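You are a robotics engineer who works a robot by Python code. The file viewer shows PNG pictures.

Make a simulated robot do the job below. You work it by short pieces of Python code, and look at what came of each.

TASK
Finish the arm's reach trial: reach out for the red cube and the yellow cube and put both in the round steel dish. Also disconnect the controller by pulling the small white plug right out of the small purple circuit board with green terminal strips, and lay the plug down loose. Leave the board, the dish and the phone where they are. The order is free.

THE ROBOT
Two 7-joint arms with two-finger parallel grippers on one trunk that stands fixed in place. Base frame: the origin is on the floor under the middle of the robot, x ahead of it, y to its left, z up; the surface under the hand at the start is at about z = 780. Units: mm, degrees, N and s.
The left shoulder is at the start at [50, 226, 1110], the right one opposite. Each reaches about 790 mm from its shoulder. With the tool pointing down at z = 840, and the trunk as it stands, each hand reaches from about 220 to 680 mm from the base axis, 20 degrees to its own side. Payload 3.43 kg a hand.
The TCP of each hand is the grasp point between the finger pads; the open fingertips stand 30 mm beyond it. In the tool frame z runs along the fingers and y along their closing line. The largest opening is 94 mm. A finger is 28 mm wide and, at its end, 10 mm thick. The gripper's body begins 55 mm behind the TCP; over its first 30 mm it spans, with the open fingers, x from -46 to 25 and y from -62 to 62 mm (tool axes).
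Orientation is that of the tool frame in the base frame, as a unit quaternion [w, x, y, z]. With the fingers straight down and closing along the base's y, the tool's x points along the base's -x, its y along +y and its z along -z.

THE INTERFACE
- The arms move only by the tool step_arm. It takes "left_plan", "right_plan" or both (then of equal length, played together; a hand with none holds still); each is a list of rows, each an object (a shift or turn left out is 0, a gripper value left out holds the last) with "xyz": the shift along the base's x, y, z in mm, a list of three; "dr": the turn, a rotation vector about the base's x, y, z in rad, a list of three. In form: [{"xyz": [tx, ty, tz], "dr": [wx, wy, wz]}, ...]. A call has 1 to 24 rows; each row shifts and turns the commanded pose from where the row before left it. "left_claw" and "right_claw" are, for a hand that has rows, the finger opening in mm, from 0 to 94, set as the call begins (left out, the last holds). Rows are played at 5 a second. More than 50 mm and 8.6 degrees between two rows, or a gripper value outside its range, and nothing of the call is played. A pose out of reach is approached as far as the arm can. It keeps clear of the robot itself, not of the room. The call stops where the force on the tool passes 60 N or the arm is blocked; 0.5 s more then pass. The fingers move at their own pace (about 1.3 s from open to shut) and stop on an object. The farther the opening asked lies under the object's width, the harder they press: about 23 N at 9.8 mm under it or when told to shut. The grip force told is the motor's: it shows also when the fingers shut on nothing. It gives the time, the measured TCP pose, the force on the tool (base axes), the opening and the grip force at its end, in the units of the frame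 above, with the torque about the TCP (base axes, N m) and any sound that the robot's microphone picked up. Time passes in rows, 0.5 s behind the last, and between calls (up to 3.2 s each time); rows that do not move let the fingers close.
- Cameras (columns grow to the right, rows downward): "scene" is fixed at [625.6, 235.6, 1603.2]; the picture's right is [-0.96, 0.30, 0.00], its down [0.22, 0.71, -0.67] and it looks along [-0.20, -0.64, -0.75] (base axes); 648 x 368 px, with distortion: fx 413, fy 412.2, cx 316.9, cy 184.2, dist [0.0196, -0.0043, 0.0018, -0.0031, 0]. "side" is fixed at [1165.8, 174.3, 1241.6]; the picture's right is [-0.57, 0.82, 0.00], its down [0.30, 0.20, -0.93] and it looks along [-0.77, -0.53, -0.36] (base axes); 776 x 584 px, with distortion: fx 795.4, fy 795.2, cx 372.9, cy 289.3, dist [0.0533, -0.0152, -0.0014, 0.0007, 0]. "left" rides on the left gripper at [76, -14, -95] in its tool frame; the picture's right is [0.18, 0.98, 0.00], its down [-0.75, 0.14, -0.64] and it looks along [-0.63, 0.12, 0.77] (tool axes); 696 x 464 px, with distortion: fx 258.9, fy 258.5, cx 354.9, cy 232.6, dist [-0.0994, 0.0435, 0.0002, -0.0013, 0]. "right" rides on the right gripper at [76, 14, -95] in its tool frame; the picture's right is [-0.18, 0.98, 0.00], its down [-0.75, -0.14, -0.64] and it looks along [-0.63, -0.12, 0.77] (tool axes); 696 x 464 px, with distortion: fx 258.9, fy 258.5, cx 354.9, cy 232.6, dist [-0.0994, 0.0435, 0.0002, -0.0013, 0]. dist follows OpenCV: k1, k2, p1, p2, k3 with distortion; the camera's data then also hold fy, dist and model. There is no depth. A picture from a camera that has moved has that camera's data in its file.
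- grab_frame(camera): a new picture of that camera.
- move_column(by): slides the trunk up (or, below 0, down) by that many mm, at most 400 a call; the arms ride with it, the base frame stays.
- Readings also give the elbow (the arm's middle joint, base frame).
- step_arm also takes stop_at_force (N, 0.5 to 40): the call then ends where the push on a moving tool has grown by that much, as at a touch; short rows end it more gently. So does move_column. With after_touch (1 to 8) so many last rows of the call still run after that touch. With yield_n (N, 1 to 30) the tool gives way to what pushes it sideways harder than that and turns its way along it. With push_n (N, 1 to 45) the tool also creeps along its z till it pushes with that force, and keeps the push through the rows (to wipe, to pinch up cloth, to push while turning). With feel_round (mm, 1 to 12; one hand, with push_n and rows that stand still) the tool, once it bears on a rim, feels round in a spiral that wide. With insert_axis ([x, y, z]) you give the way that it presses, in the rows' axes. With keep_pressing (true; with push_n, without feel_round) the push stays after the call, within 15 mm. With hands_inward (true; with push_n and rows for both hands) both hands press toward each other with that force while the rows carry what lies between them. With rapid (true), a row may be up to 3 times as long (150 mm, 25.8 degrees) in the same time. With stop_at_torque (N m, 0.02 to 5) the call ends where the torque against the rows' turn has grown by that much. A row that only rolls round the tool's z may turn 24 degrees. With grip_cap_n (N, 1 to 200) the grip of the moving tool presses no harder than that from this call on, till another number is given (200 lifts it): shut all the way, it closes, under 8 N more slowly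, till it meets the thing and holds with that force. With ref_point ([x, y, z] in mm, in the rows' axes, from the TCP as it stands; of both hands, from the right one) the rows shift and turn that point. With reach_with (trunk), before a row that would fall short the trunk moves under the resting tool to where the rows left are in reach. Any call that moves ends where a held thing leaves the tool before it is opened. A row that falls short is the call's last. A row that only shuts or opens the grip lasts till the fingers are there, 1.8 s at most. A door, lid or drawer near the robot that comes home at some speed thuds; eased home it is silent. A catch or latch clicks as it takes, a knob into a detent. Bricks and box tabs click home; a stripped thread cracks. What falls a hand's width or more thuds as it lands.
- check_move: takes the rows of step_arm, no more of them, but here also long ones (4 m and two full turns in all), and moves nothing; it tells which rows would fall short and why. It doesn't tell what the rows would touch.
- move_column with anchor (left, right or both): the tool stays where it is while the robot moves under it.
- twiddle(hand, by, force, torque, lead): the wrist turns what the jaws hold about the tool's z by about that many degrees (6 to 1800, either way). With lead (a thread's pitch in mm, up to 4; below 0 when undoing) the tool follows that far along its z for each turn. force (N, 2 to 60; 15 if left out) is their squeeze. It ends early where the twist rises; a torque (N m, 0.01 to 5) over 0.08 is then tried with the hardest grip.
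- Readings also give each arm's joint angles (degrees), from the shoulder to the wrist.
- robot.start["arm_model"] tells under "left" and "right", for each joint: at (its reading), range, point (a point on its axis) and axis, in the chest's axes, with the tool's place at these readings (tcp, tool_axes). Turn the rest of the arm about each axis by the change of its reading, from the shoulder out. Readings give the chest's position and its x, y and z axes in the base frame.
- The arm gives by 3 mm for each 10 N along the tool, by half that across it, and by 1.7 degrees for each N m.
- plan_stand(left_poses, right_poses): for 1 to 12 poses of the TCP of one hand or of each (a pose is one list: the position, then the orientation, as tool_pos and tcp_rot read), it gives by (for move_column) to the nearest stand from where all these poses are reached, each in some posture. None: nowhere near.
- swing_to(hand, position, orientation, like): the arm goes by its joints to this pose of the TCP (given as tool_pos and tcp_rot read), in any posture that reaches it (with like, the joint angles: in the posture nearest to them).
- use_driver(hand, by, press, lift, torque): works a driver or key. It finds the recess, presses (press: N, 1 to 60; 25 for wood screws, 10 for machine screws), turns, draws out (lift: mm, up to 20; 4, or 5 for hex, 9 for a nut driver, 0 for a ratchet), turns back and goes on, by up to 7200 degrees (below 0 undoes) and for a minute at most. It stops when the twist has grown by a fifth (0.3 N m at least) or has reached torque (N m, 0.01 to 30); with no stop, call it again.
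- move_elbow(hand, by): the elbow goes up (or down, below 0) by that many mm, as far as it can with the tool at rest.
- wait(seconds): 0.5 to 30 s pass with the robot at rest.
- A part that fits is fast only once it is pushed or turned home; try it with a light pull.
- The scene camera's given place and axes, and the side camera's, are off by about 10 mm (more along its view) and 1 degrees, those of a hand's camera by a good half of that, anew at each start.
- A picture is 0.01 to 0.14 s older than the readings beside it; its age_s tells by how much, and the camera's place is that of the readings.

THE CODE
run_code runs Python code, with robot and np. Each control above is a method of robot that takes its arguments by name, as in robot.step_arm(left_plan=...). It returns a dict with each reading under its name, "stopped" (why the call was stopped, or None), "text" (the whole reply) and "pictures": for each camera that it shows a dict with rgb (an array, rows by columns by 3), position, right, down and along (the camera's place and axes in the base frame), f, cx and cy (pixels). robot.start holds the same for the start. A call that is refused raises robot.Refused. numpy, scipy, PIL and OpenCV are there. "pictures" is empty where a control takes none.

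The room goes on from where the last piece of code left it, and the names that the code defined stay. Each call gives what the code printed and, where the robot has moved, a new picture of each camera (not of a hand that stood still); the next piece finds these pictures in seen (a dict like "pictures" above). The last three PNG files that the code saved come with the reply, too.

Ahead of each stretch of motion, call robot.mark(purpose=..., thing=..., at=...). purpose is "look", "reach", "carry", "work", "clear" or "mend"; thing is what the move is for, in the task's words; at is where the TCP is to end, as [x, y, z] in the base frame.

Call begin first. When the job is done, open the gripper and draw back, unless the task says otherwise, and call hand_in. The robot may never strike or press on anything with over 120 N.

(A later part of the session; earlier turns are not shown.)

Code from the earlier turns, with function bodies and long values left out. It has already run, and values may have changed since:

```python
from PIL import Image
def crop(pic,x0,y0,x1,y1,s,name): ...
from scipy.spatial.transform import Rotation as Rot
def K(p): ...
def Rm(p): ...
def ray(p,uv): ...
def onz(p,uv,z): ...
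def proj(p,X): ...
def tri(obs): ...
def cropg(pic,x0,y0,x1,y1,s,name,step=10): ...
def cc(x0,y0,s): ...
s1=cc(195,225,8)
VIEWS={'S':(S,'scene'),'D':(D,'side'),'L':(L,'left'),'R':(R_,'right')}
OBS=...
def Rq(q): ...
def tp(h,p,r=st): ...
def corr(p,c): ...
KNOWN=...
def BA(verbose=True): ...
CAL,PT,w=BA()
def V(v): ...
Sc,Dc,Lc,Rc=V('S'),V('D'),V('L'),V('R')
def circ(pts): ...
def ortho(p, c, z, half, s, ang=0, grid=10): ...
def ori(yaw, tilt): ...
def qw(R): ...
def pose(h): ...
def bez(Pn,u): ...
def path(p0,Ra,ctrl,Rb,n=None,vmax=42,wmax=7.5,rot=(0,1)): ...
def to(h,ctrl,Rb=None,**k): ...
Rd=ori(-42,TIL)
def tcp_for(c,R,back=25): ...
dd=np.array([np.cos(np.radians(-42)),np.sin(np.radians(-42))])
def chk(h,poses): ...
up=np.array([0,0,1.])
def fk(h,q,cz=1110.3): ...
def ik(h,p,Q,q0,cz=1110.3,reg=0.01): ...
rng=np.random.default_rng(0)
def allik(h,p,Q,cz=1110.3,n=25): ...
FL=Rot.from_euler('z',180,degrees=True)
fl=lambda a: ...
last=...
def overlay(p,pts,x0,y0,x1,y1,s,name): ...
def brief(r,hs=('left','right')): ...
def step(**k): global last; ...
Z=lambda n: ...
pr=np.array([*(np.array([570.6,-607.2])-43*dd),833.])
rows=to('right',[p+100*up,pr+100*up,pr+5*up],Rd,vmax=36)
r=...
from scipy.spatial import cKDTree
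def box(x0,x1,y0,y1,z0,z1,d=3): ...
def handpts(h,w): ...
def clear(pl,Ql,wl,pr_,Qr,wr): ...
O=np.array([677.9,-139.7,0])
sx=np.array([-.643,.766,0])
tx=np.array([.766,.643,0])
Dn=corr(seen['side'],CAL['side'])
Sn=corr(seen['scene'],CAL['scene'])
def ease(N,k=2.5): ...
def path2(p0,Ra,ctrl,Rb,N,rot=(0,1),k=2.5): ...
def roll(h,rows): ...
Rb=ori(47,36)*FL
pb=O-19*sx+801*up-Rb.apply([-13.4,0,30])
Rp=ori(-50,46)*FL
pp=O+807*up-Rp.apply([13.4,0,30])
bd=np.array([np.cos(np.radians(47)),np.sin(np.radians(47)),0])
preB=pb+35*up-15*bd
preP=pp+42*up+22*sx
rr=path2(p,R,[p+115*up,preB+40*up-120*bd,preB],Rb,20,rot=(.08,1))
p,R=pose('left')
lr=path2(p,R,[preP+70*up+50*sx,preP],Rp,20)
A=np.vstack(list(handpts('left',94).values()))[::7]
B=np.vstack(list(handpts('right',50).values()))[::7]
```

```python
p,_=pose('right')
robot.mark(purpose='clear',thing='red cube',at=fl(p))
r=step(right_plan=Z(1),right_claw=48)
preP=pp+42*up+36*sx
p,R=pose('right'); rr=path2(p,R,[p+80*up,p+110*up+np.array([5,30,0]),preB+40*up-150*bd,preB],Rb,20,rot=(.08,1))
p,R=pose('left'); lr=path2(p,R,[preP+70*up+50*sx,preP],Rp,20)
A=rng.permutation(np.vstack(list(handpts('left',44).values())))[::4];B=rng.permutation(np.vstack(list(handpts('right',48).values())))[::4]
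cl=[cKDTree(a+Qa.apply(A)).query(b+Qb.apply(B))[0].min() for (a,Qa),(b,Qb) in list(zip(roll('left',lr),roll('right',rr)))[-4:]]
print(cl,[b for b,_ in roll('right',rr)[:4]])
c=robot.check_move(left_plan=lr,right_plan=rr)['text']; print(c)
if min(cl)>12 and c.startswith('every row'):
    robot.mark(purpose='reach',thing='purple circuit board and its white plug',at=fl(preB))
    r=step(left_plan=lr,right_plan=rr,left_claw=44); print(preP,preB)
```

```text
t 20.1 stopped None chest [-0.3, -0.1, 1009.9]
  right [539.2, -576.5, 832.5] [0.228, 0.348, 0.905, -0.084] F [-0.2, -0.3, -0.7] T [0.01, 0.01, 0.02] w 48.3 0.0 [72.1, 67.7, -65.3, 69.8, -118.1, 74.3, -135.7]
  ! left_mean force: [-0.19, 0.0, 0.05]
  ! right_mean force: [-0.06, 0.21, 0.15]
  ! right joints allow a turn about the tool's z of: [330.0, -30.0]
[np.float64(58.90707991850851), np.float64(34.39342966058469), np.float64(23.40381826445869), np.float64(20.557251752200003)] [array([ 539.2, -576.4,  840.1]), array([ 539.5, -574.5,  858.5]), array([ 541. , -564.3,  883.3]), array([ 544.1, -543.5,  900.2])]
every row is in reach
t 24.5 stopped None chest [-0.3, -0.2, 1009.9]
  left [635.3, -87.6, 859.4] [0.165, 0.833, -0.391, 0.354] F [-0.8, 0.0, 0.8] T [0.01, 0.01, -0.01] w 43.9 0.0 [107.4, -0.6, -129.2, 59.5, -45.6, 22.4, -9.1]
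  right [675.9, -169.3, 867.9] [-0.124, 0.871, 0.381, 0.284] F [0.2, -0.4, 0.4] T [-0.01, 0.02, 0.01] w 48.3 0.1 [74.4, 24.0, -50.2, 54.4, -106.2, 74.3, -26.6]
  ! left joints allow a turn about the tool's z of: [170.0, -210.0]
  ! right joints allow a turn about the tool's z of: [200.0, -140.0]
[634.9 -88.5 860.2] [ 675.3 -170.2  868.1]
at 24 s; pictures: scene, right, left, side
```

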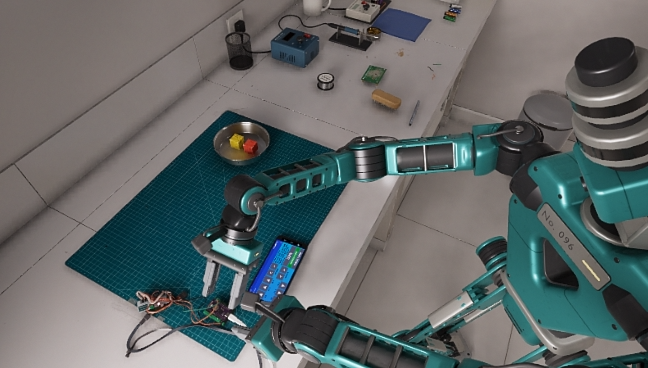

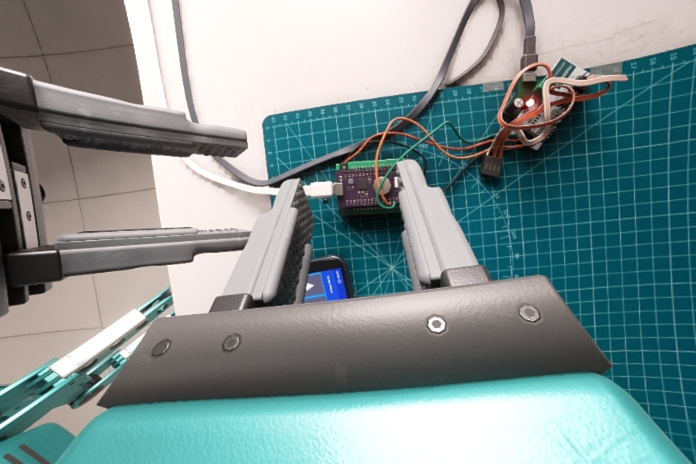

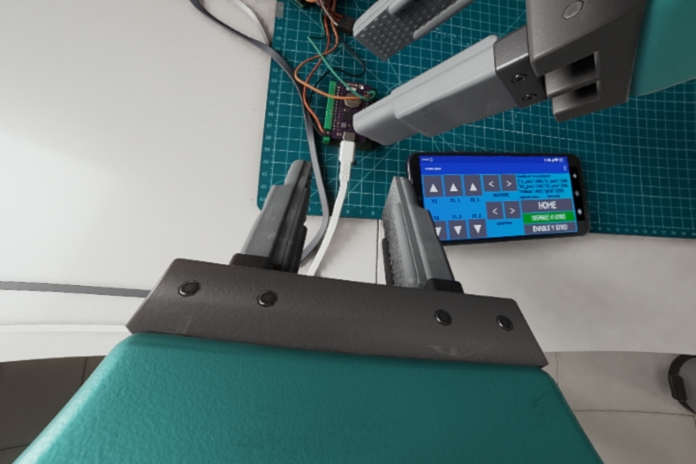

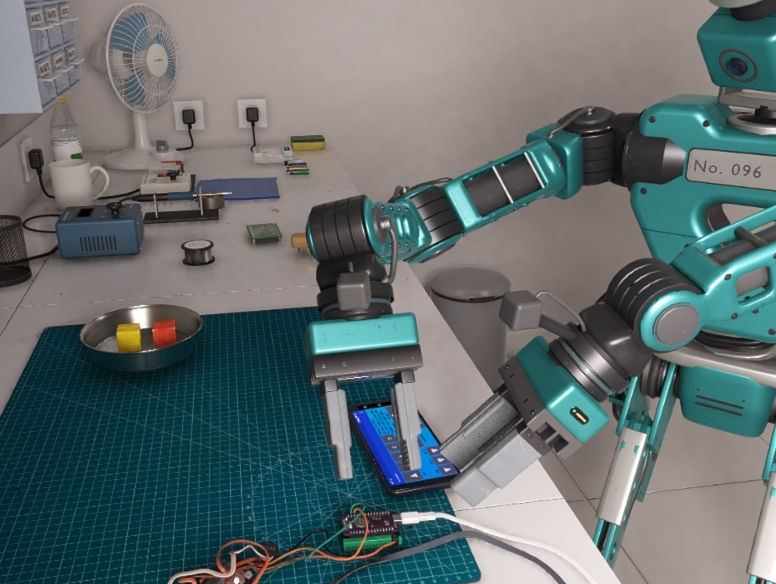

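```python
R4=seen['right'];L4=seen['left'];D4=seen['side'];S4=seen['scene'];st4=dict(last)
VIEWS['R4']=(R4,'right');VIEWS['L4']=(L4,'left')
PX=dict(PT); PX.update(pf=O+802*up,pbk=np.array([668.8,-128.2,802.1]),pre=np.array([658.9,-116.9,802.1]))
overlay(V('R4'),PX,230,100,440,310,5,'a.png')
overlay(V('L4'),PX,245,60,595,280,4,'b.png')
tips={f'r{x},{y}':tp('right',[x,y,30],last) for x in(-13.4,13.4) for y in(-24.15,24.15)}
tips.update({f'l{x},{y}':tp('left',[x,y,30],last) for x in(-13.4,13.4) for y in(-22,22)})
overlay(corr(D4,CAL['side']),tips,315,420,515,570,6,'c.png')
```

```text
at 24 s; pictures: a.png, b.png, c.png
```

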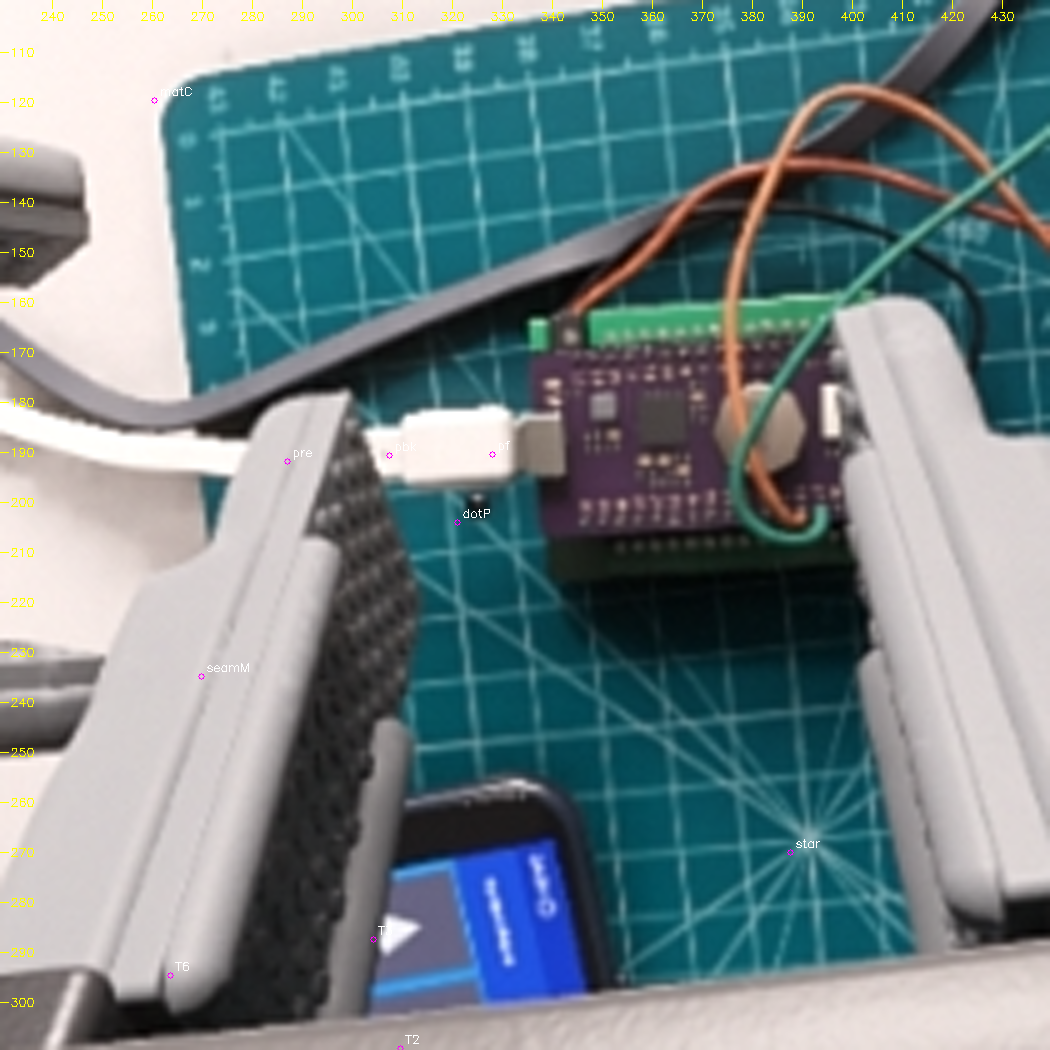

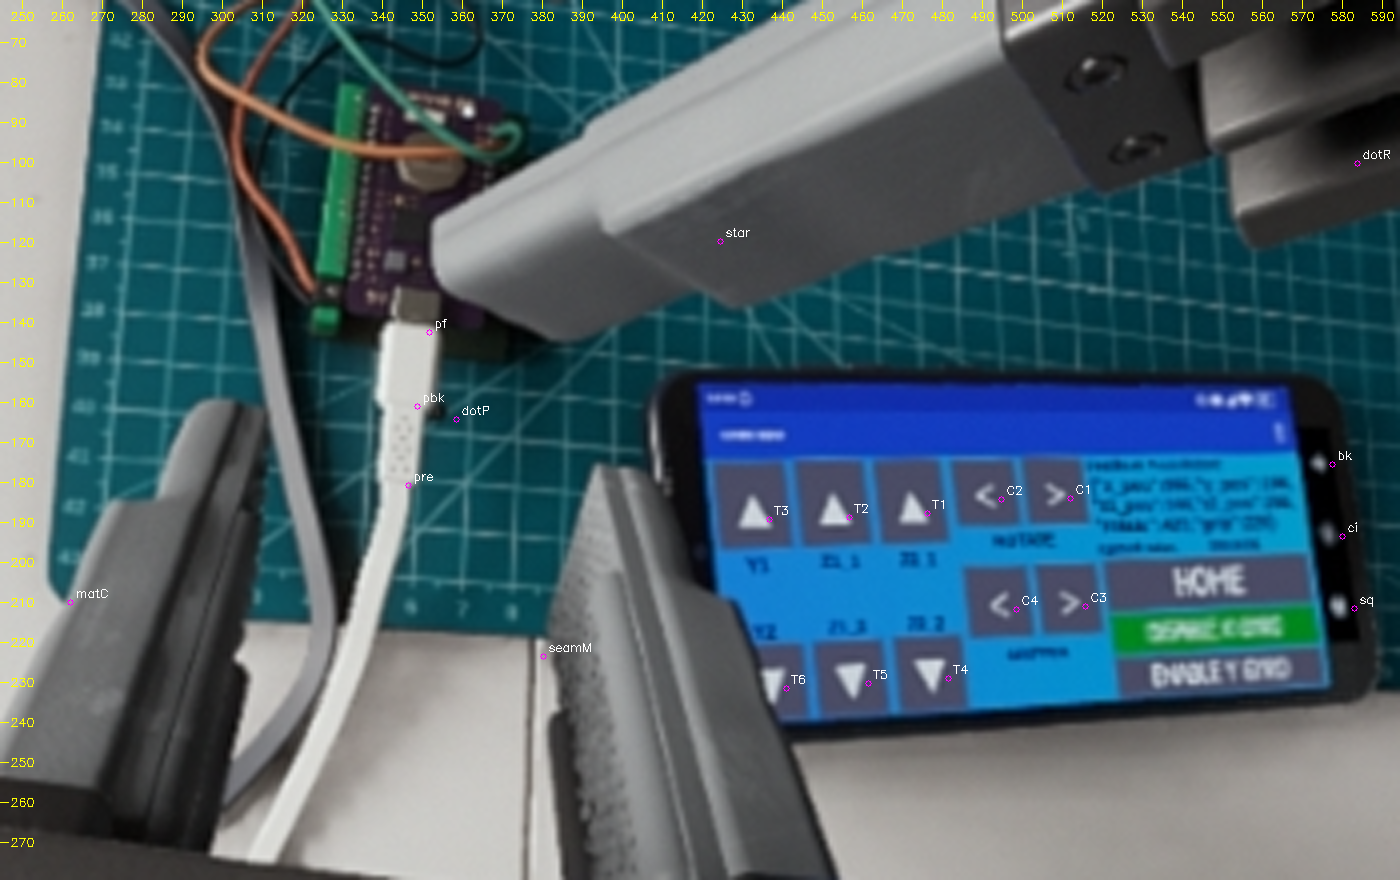

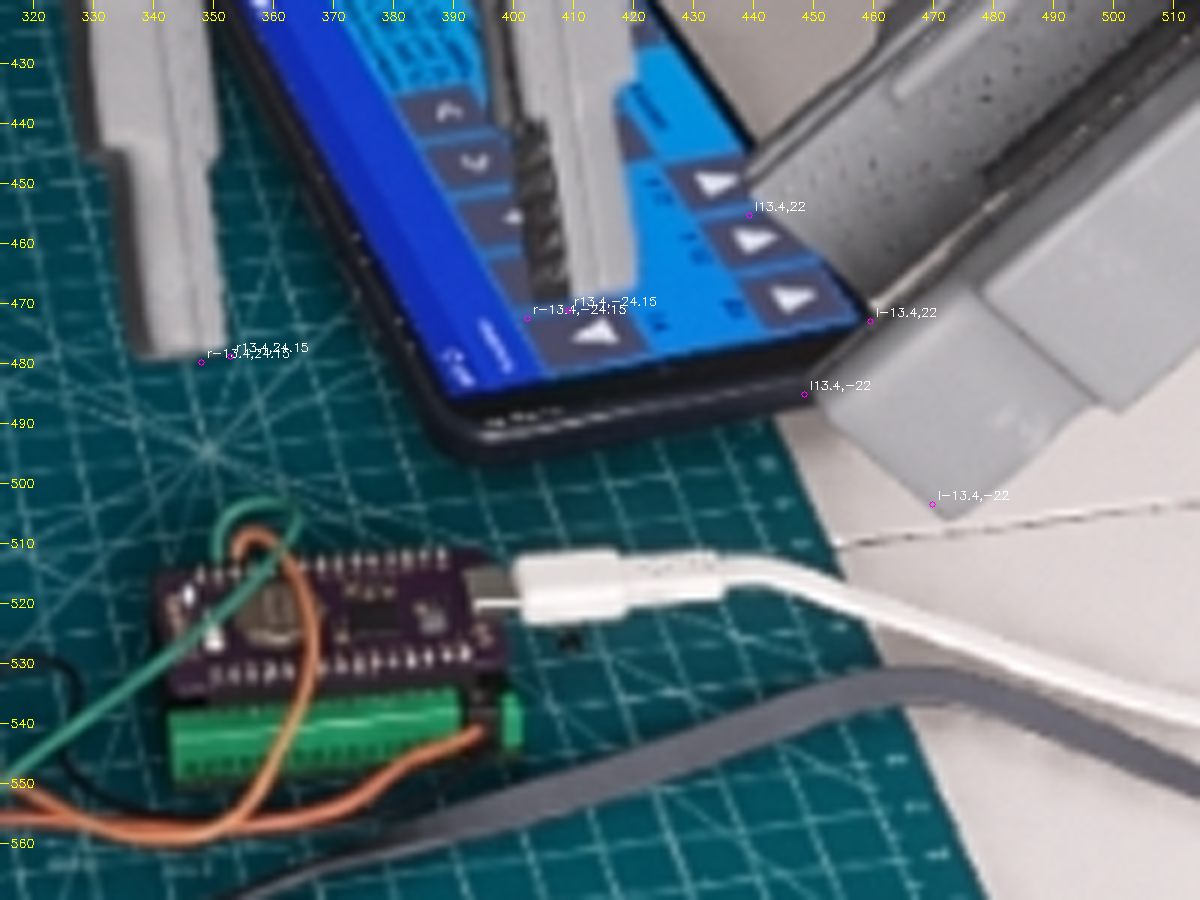

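```python
r4=cc(230,100,5); l4=cc(245,60,4); d5=cc(315,420,6); r2=cc(300,0,4)
def add(v,c,d):
    for n,xy in d.items(): OBS.setdefault(n,{})[v]=c(*xy)
add('R4',r4,dict(dotP=(477,503),star=(808,836),T3=(397,933),pf=(513,446),pbk=(404,450),chip=(662,418),sch=(603,405),can=(761,427),sock=(541,444),owire=(738,290)))
add('L4',l4,dict(T3=(753,515),T2=(834,512),T1=(913,510),T4=(931,673),T5=(851,677),C2=(986,495),C1=(1056,494),C4=(1001,604),C3=(1071,601),bk=(1318,463),ci=(1327,533),sq=(1338,606),dotP=(435,410),pf=(410,328),pbk=(405,404),pre=(396,485),sch=(395,260),can=(431,156),sock=(416,303)))
add('D',d5,dict(chip=(372,612),sch=(432,617),can=(277,606),sock=(492,583),pf=(518,589),pbk=(622,585),pre=(723,574)))
add('S',s1,dict(pf=(274,726),pbk=(317,755),pre=(366,788)))
add('R2',r2,dict(dotR=(722,532),bk=(1099,86),yBR=(113,552),yFR=(275,524),yFL=(293,628),yBL=(145,652),rBR=(460,637),rBL=(438,718)))
OBS.pop('owire')
KNOWN+=[('D',tp('right',[13.4,24.15,30],st4),d5(228,350),1.2),('D',tp('right',[13.4,-24.15,30],st4),d5(572,294),1.2),('D',tp('left',[13.4,22,30],st4),d5(748,192),1.2),
('R4',tp('right',[13.4,-24.15,30],st4),r4(349,391),1.2),('R4',tp('right',[13.4,24.15,30],st4),r4(833,311),1.2),
('L4',tp('left',[13.4,22,30],st4),l4(596,463),1.2),('L4',tp('left',[13.4,-22,30],st4),l4(266,408),1.2),
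('R4',tp('left',[13.4,-22,30],st4),r4(88,240),2)]
CAL,PT,w=BA()
print(CAL,w)
for n in ('star','dotP','pf','pbk','pre','chip','sch','can','sock','T1'): X=PT[n]; print(n,X,'s,t',((X-O)@sx).round(1),((X-O)@tx).round(1))
Image.fromarray(np.hstack([ortho(V(v),O,802,60,6,130) for v in('R4','L4')])).save('a.png')
```

```text
S rms 0.29 [('yFR', array([-0.4,  1.4]))]
D rms 0.21 []
L rms 0.31 []
R rms 0.19 []
R2 rms 0.22 []
R4 rms 0.26 []
L4 rms 0.19 []
known D [ 1.8 -0.9]
known D [ 0.8 -0.3]
known D [ 0.6 -1.2]
known D [-0.9 -0.8]
known S [ 0.1 -0.2]
known S [-0.1  0.1]
known S [-0.2 -2.1]
known D [ 2.1 -1.7]
known D [0.6 0.1]
known D [1.2 1.5]
known R4 [-0.7 -1.7]
known R4 [-3.5 -1.9]
known L4 [-3.  -0.2]
known L4 [-0.5  0. ]
known R4 [-1.3 -1.3]
tip L [0.3 0.7]
tip L [-0.5  1. ]
tip L [-1.5 -0. ]
tip L [-2.2 -0.2]
tip R [2.6 1.4]
tip R [2.6 2.3]
tip R [0.9 1.6]
tip R [1.  2.4]
{'scene': array([ 3.2, -2.4,  8.7, -1.4,  0.4, -0.6]), 'side': array([-6.2, -0.3,  3. , -0.4,  0. ,  0.2]), 'left': array([ 3.5,  2.6, -3.3, -0.3, -0.2,  0. ]), 'right': array([ 0.5, -0.9,  6.2, -0.3,  0.5,  0.1])} 13.661264632840554
star [ 661.4 -209.1  783.8] s,t -42.6 -57.3
dotP [ 669.4 -137.1  784. ] s,t 7.5 -4.9
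pf [ 680.8 -139.1  800.2] s,t -1.4 2.7
pbk [ 670.8 -127.5  800.3] s,t 13.9 2.4
pre [ 660.7 -116.3  800.2] s,t 29.0 1.8
chip [ 696.8 -153.6  800.3] s,t -22.8 5.5
sch [ 693.  -145.8  800.3] s,t -14.4 7.6
can [ 704.2 -165.2  801.1] s,t -36.5 3.7
sock [ 683.5 -142.3  801.7] s,t -5.6 2.6
T1 [ 589.1 -196.1  792.9] s,t 13.9 -104.3
at 24 s; pictures: a.png
```

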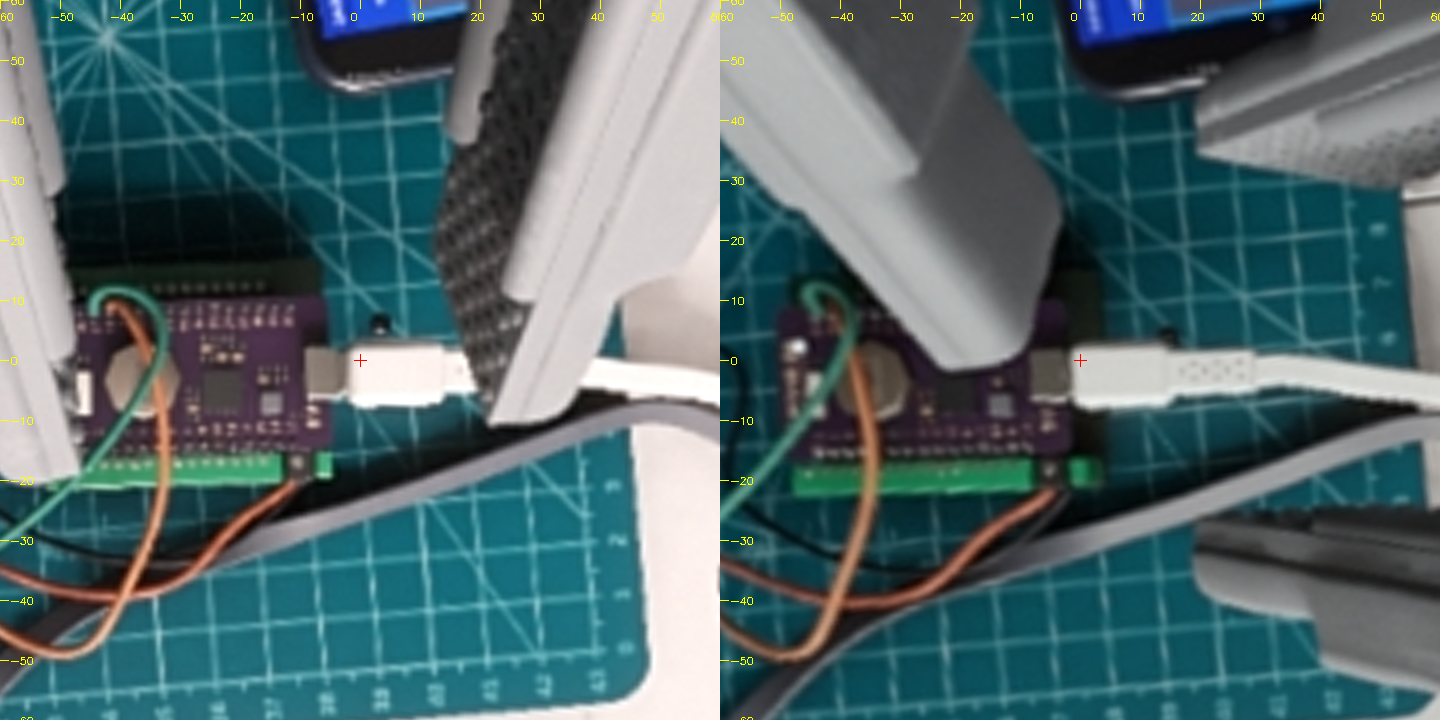

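```python
O=np.array([680.8,-139.1,0]); a=np.radians(131); sx=np.array([np.cos(a),np.sin(a),0]); tx=np.array([np.sin(a),-np.cos(a),0])
VIEWS['D4']=(D4,'side')
Image.fromarray(np.vstack([np.hstack([ortho(V(v),O+20*sx,z,45,5,131) for v in('R4','L4','D')]) for z in(785,790)])).save('a.png')
def stz(X): return np.array([(X-O)@sx,(X-O)@tx,X[2]])
def curve_tri(va,pa,vb,pb_):
    pb_=np.array(pb_); t=np.linspace(0,len(pb_)-1,120); B=np.c_[np.interp(t,range(len(pb_)),pb_[:,0]),np.interp(t,range(len(pb_)),pb_[:,1])]
    for uv in pa:
        res=[tri([(V(va),uv),(V(vb),tuple(b))]) for b in B]; X,e=min(res,key=lambda x:x[1][0]); print('  ',stz(X),e)
print('grey');curve_tri('R4',[r4(*p) for p in[(600,243),(500,287),(400,328),(300,372),(200,410),(100,400)]],'D',[d5(*p) for p in[(350,845),(500,815),(650,762),(800,705),(900,682),(1000,700),(1150,765),(1200,790)]])
print('orange');curve_tri('R4',[r4(*p) for p in[(738,290),(733,350),(740,420),(765,485)]],'L4',[l4(*p) for p in[(205,75),(260,115),(330,145),(400,152),(460,152),(490,145)]])
print('green');curve_tri('R4',[r4(*p) for p in[(800,350),(760,410),(738,480),(760,535)]],'L4',[l4(*p) for p in[(325,10),(380,75),(430,125),(470,152),(500,155),(520,135)]])
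print('white');curve_tri('R4',[r4(*p) for p in[(220,457),(120,448),(20,425)]]+[(200,168)],'D',[d5(*p) for p in[(723,574),(780,575),(850,600),(1000,660),(1200,712)]]+[(560,553),(590,580)])
```

```text
grey
   [-12.   31.  785.8] [0.1, 0.1]
   [  3.7  25.5 785.3] [0.2, 0.2]
   [ 19.   20.2 785.7] [0.3, 0.3]
   [ 35.3  14.4 786.4] [0.0, 0.0]
   [ 52.2   9.7 786.1] [0.1, 0.1]
   [ 69.3  12.6 784.7] [0.2, 0.2]
orange
   [-32.6  19.3 802.9] [0.1, 0.1]
   [-31.6  10.6 805.4] [0.0, 0.0]
   [-32.2   1.1 806.5] [0.0, 0.0]
   [-35.2  -7.7 806. ] [0.0, 0.0]
green
   [-40.4   9.2 811.6] [0.1, 0.1]
   [-34.9   1.9 810.9] [0.1, 0.1]
   [-31.7  -7.2 809.7] [0.0, 0.0]
   [-34.3 -14.5 813.3] [0.0, 0.0]
white
   [ 44.5   1.  797.2] [0.0, 0.0]
   [ 64.7   4.3 788.4] [0.0, 0.0]
   [ 84.2   9.7 783.7] [0.1, 0.1]
   [115.   25.8 781.6] [0.3, 0.3]
at 24 s; pictures: a.png
```

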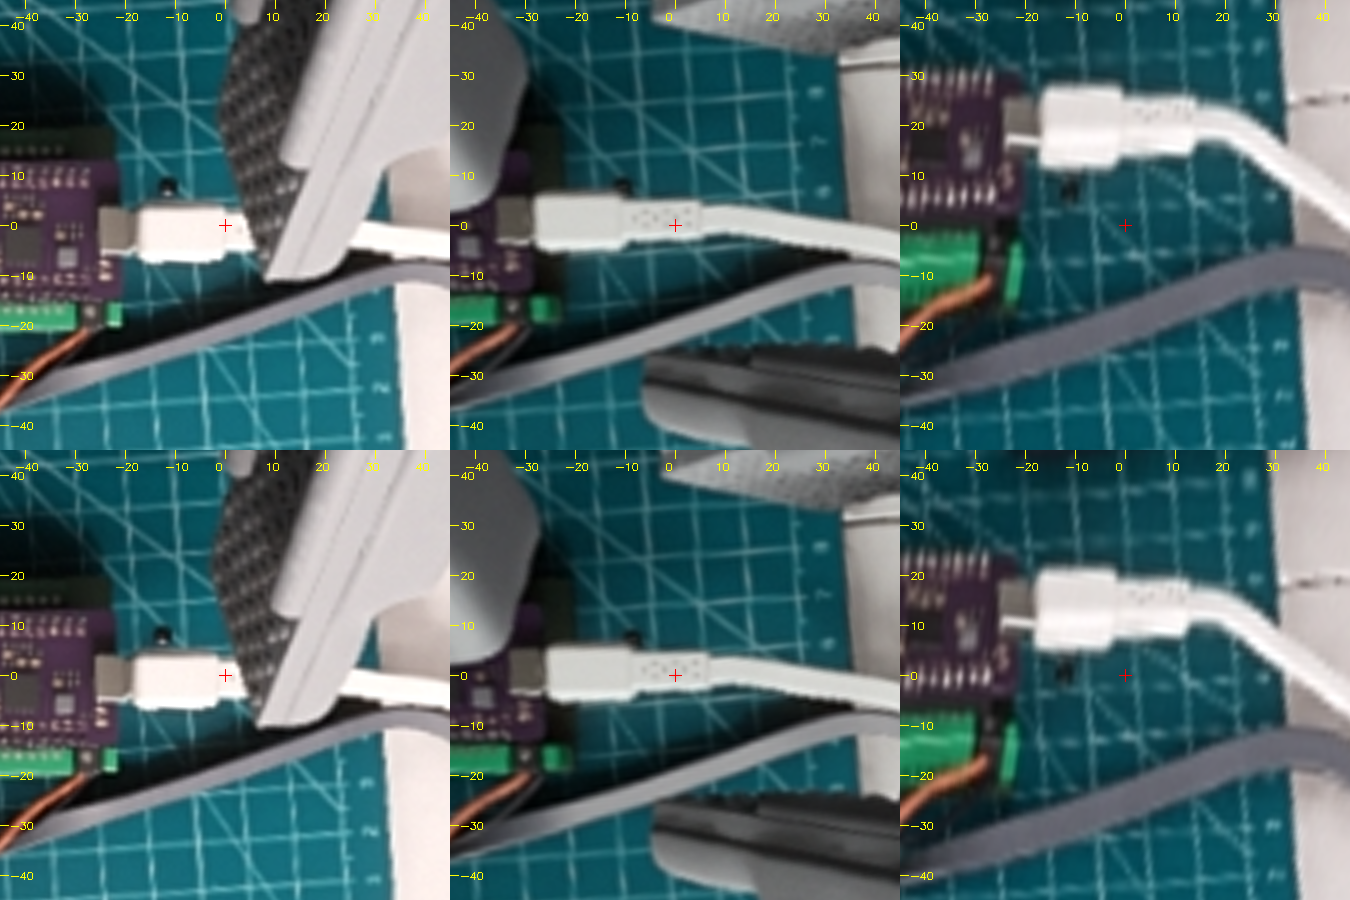

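```python
for yb,tb,tl in((44,36,42),(44,40,42),(47,38,42),(47,38,44),(47,36,46)):
    Rb=ori(yb,tb)*FL; pb=O-18.8*sx+.5*tx+800*up-Rb.apply([-13.6,0,30])
    Rp=ori(-49,tl)*FL; pp=O-3*sx+(789.3+27.2*np.sin(np.radians(tl)))*up-Rp.apply([13.6,0,30])
    q,e=ik('left',pp,Rp,np.array(last['left_joint angles']),1010)
    print(yb,tb,tl,pp,q.round(),clear(pp,Rp,22,pb,Rb,0))
    print(robot.check_move(left_plan=Z(6)+to('left',[pp],Rp,n=6),right_plan=to('right',[pb],Rb,n=6)+Z(6),left_claw=22,right_claw=0)['text'])
```

```text
44 36 42 [ 663.  -118.6  820.7] [  95.  -13. -126.   31.  -43.   35.  -19.] {'fing-fing': 5, 'fing-body': 19, 'fing-cam': 98, 'body-fing': 50, 'body-body': 6, 'body-cam': 87, 'cam-fing': 64, 'cam-body': 36, 'cam-cam': 27}
every row is in reach
44 40 42 [ 663.  -118.6  820.7] [  95.  -13. -126.   31.  -43.   35.  -19.] {'fing-fing': 5, 'fing-body': 20, 'fing-cam': 97, 'body-fing': 50, 'body-body': 6, 'body-cam': 86, 'cam-fing': 68, 'cam-body': 43, 'cam-cam': 27}
every row is in reach
47 38 42 [ 663.  -118.6  820.7] [  95.  -13. -126.   31.  -43.   35.  -19.] {'fing-fing': 4, 'fing-body': 22, 'fing-cam': 98, 'body-fing': 51, 'body-body': 8, 'body-cam': 87, 'cam-fing': 67, 'cam-body': 42, 'cam-cam': 27}
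every row is in reach
47 38 44 [ 662.7 -118.3  820.3] [  95.  -11. -126.   35.  -44.   31.  -18.] {'fing-fing': 4, 'fing-body': 24, 'fing-cam': 100, 'body-fing': 53, 'body-body': 10, 'body-cam': 89, 'cam-fing': 69, 'cam-body': 42, 'cam-cam': 32}
every row is in reach
47 36 46 [ 662.4 -117.9  819.9] [  96.  -10. -126.   38.  -44.   28.  -17.] {'fing-fing': 4, 'fing-body': 26, 'fing-cam': 103, 'body-fing': 55, 'body-body': 13, 'body-cam': 92, 'cam-fing': 70, 'cam-body': 38, 'cam-cam': 36}
every row is in reach
at 24 s; pictures: scene, side
```

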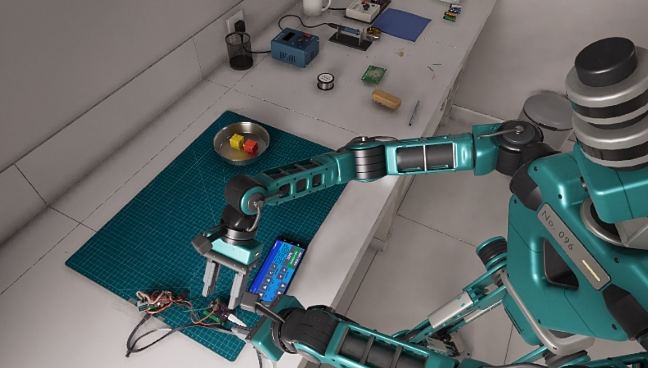

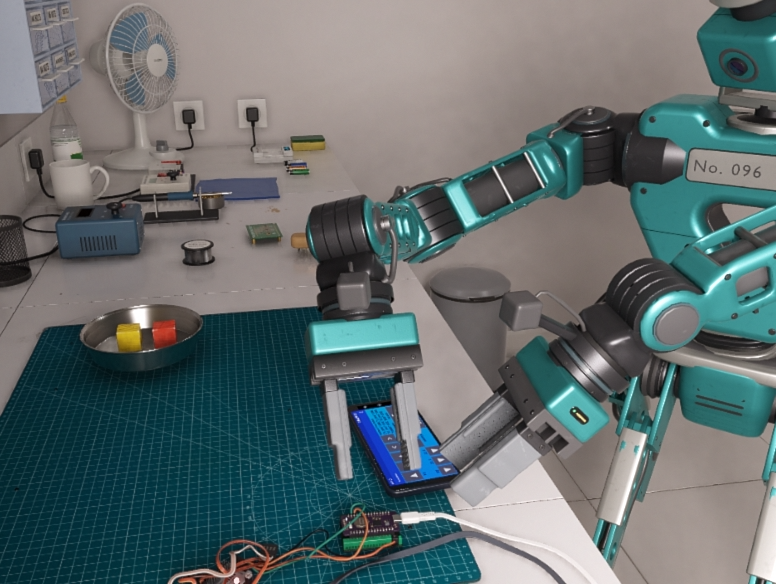

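```python
Rb=ori(47,36)*FL; pb=O-18.8*sx+.5*tx+800*up-Rb.apply([-13.6,0,30])
robot.mark(purpose='reach',thing='purple circuit board',at=fl(pb))
r=step(right_plan=to('right',[pb+22*up,pb+5*up],Rb,n=7),right_claw=0); print(pb+5*up)
print(stz(tp('right',[-13.6,0,30],last)))
cropg(seen['side'],315,440,515,570,6,'a.png'); cropg(seen['left'],290,50,440,200,6,'b.png'); cropg(seen['right'],260,110,450,280,5,'c.png')
```

```text
t 26.2 stopped None chest [-0.3, -0.1, 1009.9]
  right [687.0, -159.8, 836.2] [-0.123, 0.872, 0.381, 0.283] F [0.0, 0.0, -0.5] T [0.02, 0.01, 0.01] w 0.0 18.6 [73.3, 20.7, -51.2, 48.5, -106.7, 70.6, -29.7]
  ! right joints allow a turn about the tool's z of: [210.0, -140.0]
[ 689.  -157.8  837.3]
[-19.   -2.3 803.9]
at 26 s; pictures: scene, right, side, a.png, b.png, c.png
```

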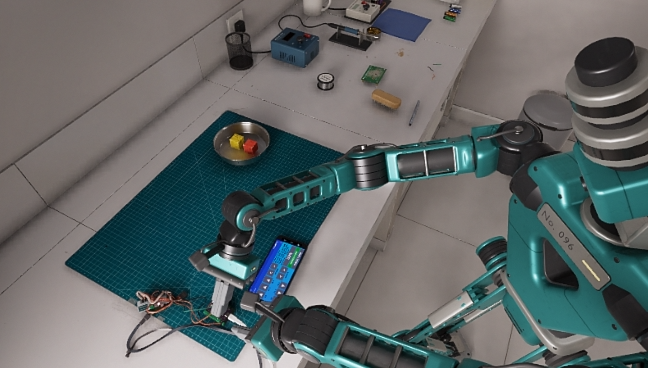

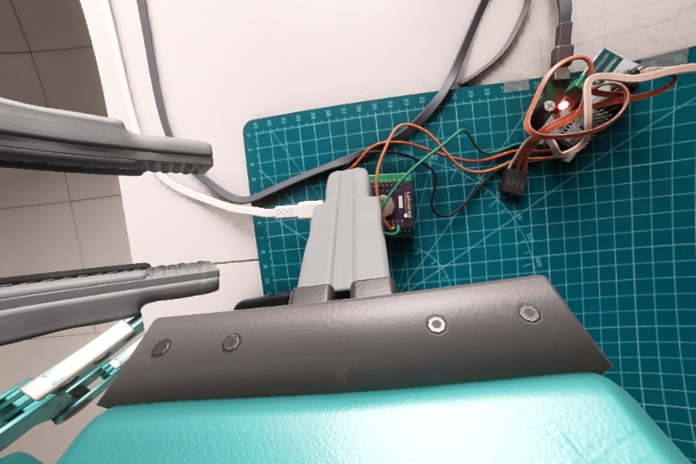

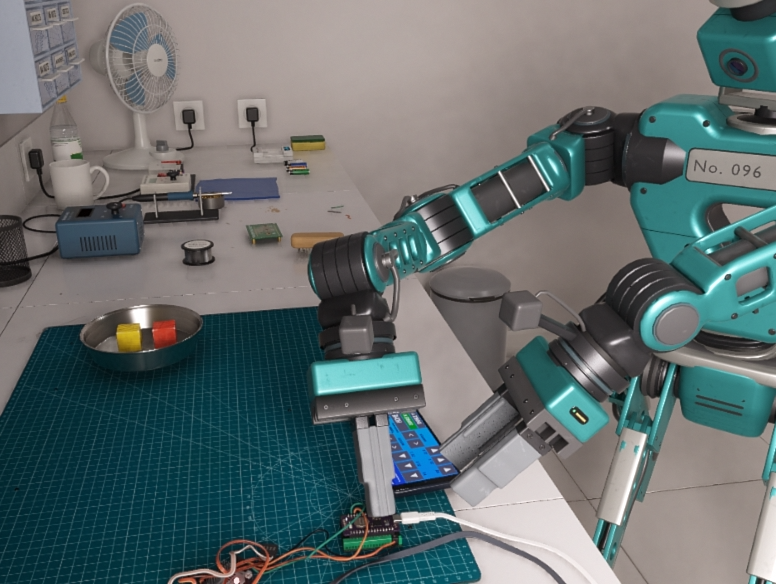

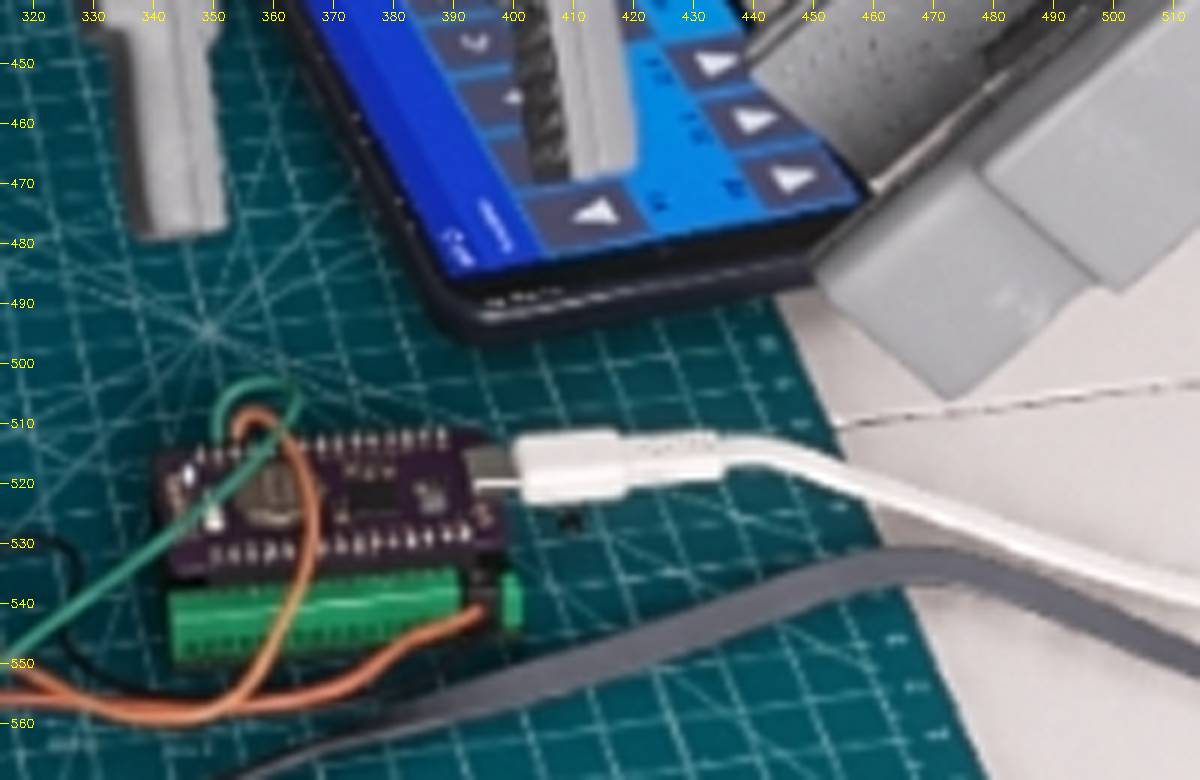

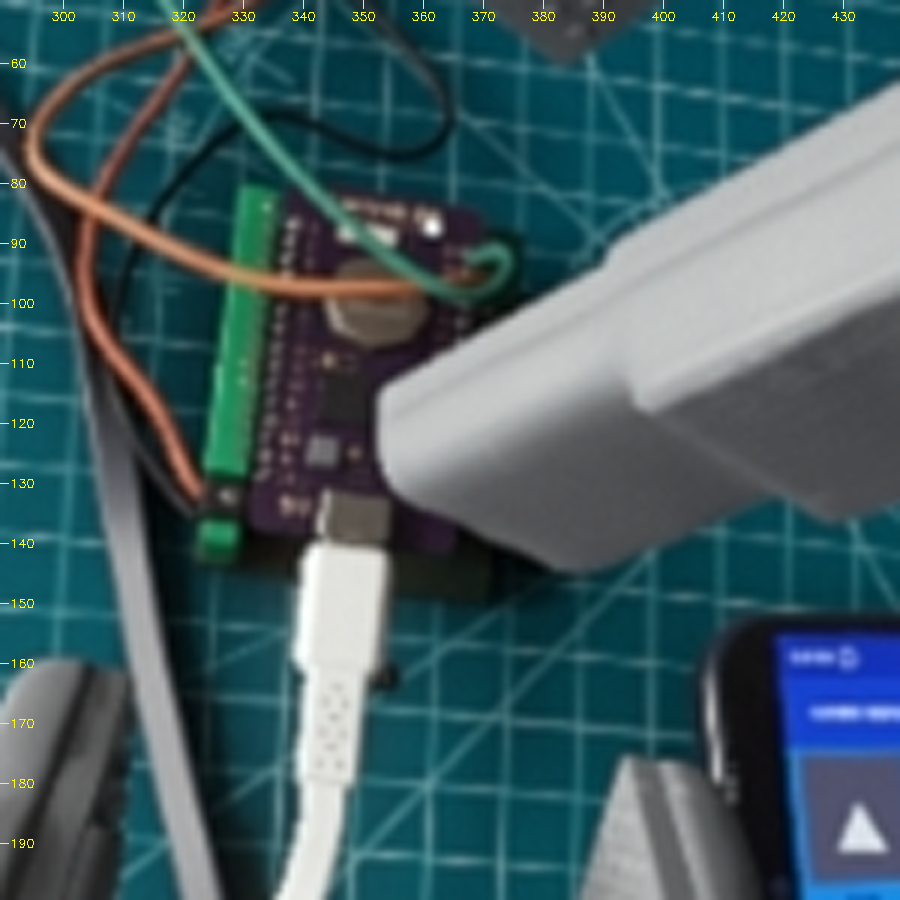

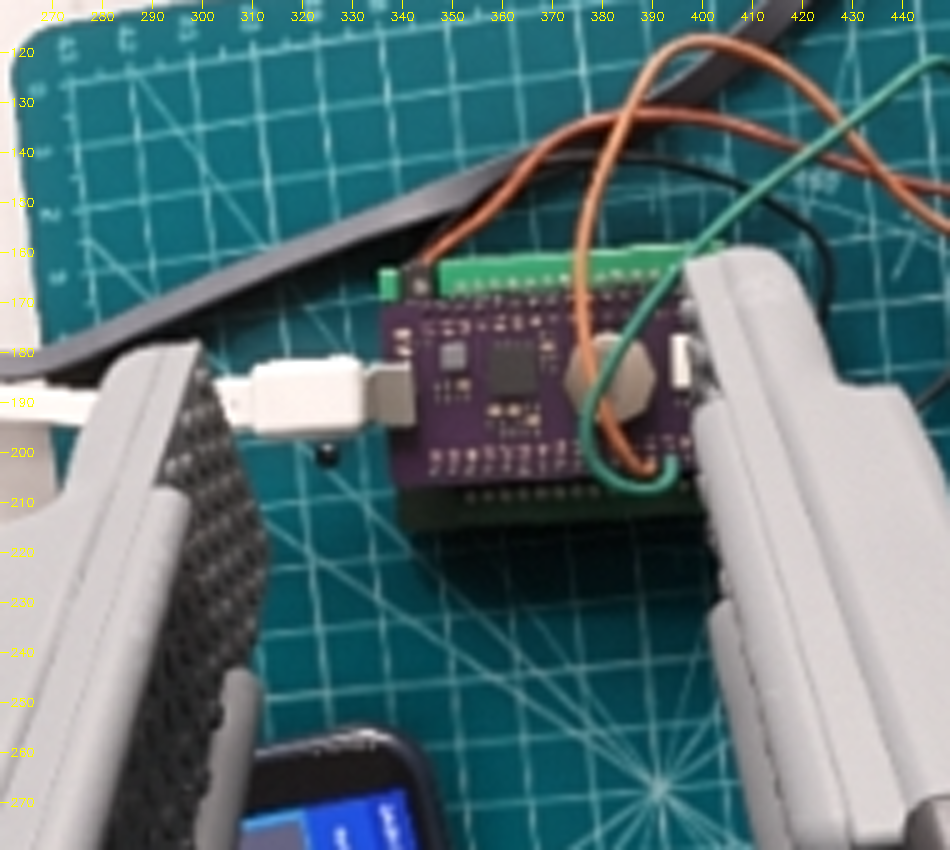

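```python
def G(c): return corr(robot.grab_frame(camera=c)['pictures'][c],CAL[c])
def look():
    global gd,gl,gr_
    gd,gl,gr_=G('side'),G('left'),G('right')
    cropg(gd,315,440,515,570,6,'a.png'); cropg(gl,280,70,440,260,5,'b.png'); cropg(gr_,220,110,450,290,5,'c.png')
look()
```

```text
at 26 s; pictures: a.png, b.png, c.png
```

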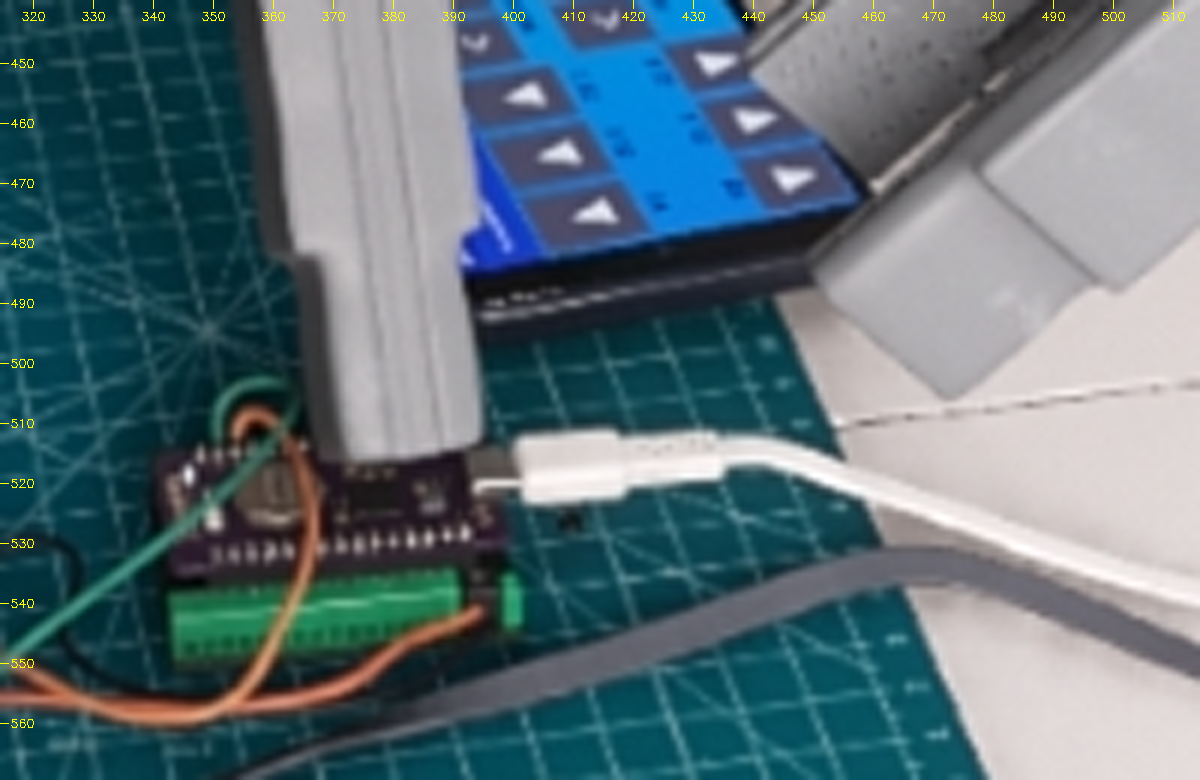

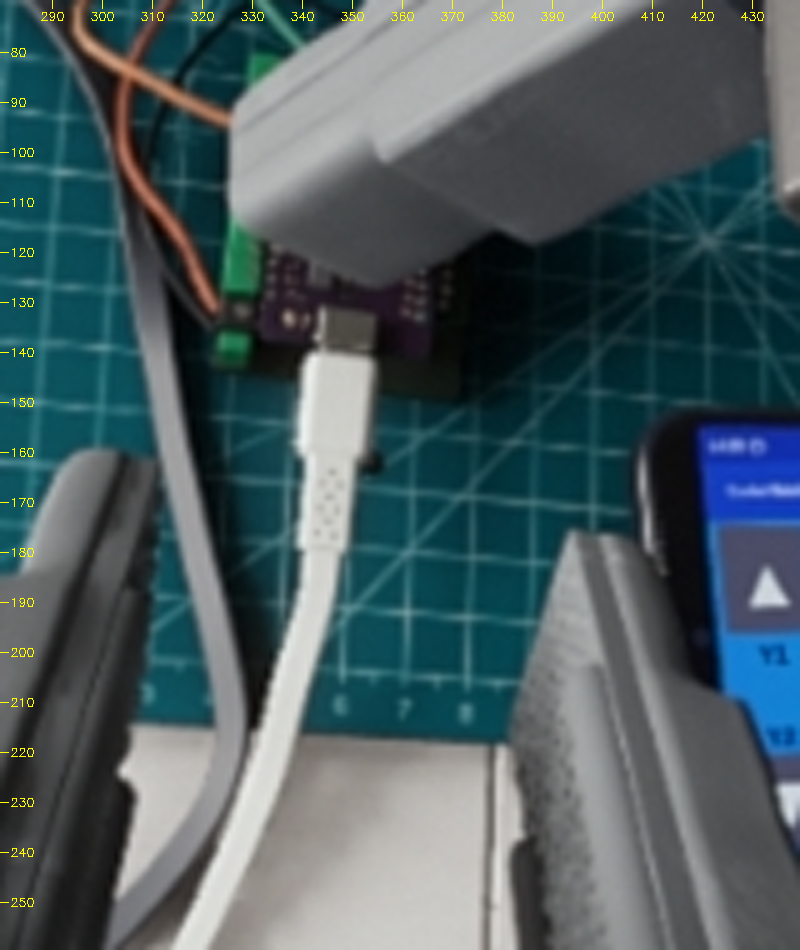

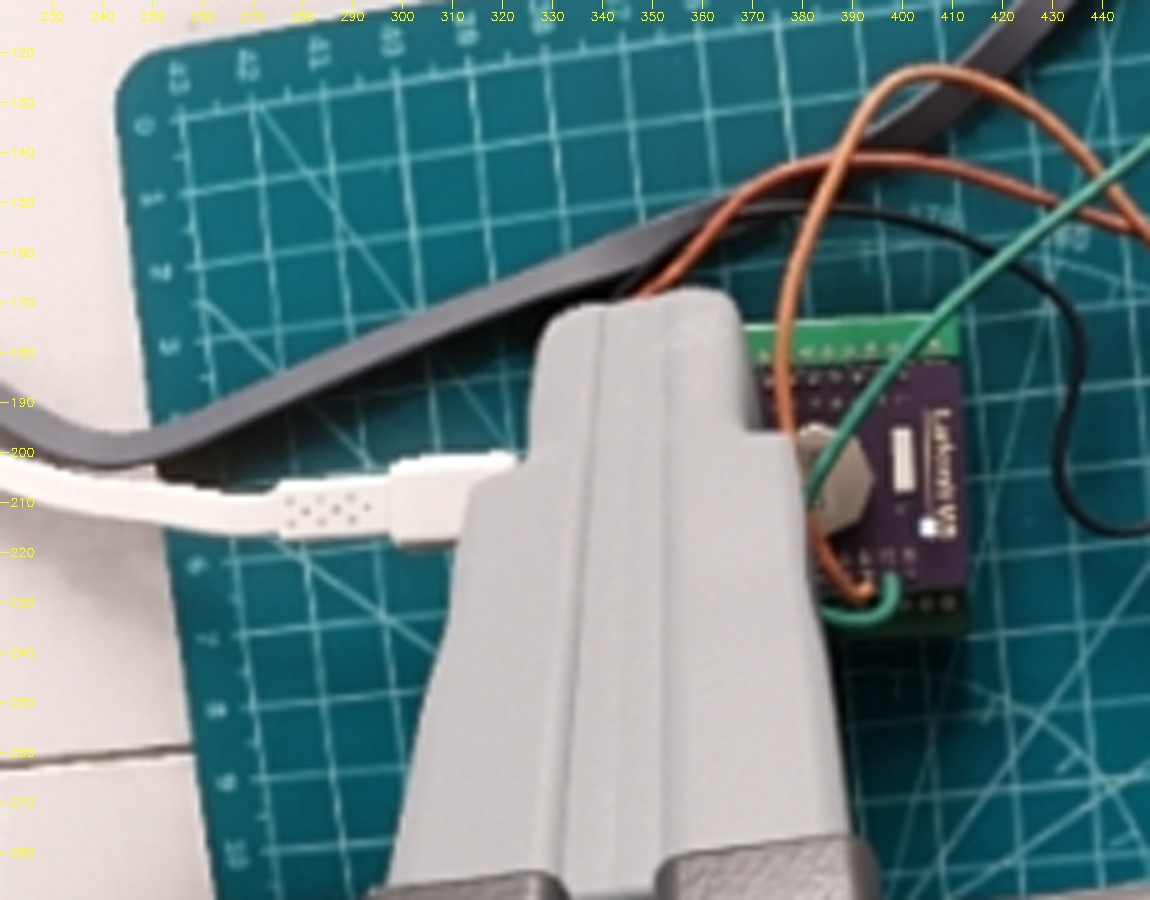

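```python
robot.mark(purpose='work',thing='purple circuit board (hold it down)',at=fl(pb))
ax=0.12*bd-up; ax/=np.linalg.norm(ax)
r=step(right_plan=[{'xyz':fl(1.5*tx)}]+Z(6),push_n=18,insert_axis=fl(ax),keep_pressing=True)
print(stz(tp('right',[-13.6,0,30],last)))
look()
```

```text
t 27.8 stopped None chest [-1.5, 1.8, 1009.6]
  right [688.8, -157.9, 834.7] [-0.124, 0.869, 0.381, 0.29] F [-3.9, -2.6, 17.5] T [0.0, 0.05, -0.01] w 0.0 17.6 [72.9, 20.3, -51.1, 47.7, -106.6, 69.3, -30.5]
  ! left_mean force: [-0.02, -0.05, -0.13]
  ! right_mean force: [-3.28, -2.72, 14.82]
  ! right_still pressing with: 18
  ! right joints allow a turn about the tool's z of: [210.0, -140.0]
[-18.8   0.7 802.5]
at 28 s; pictures: scene, side, a.png, b.png, c.png
```

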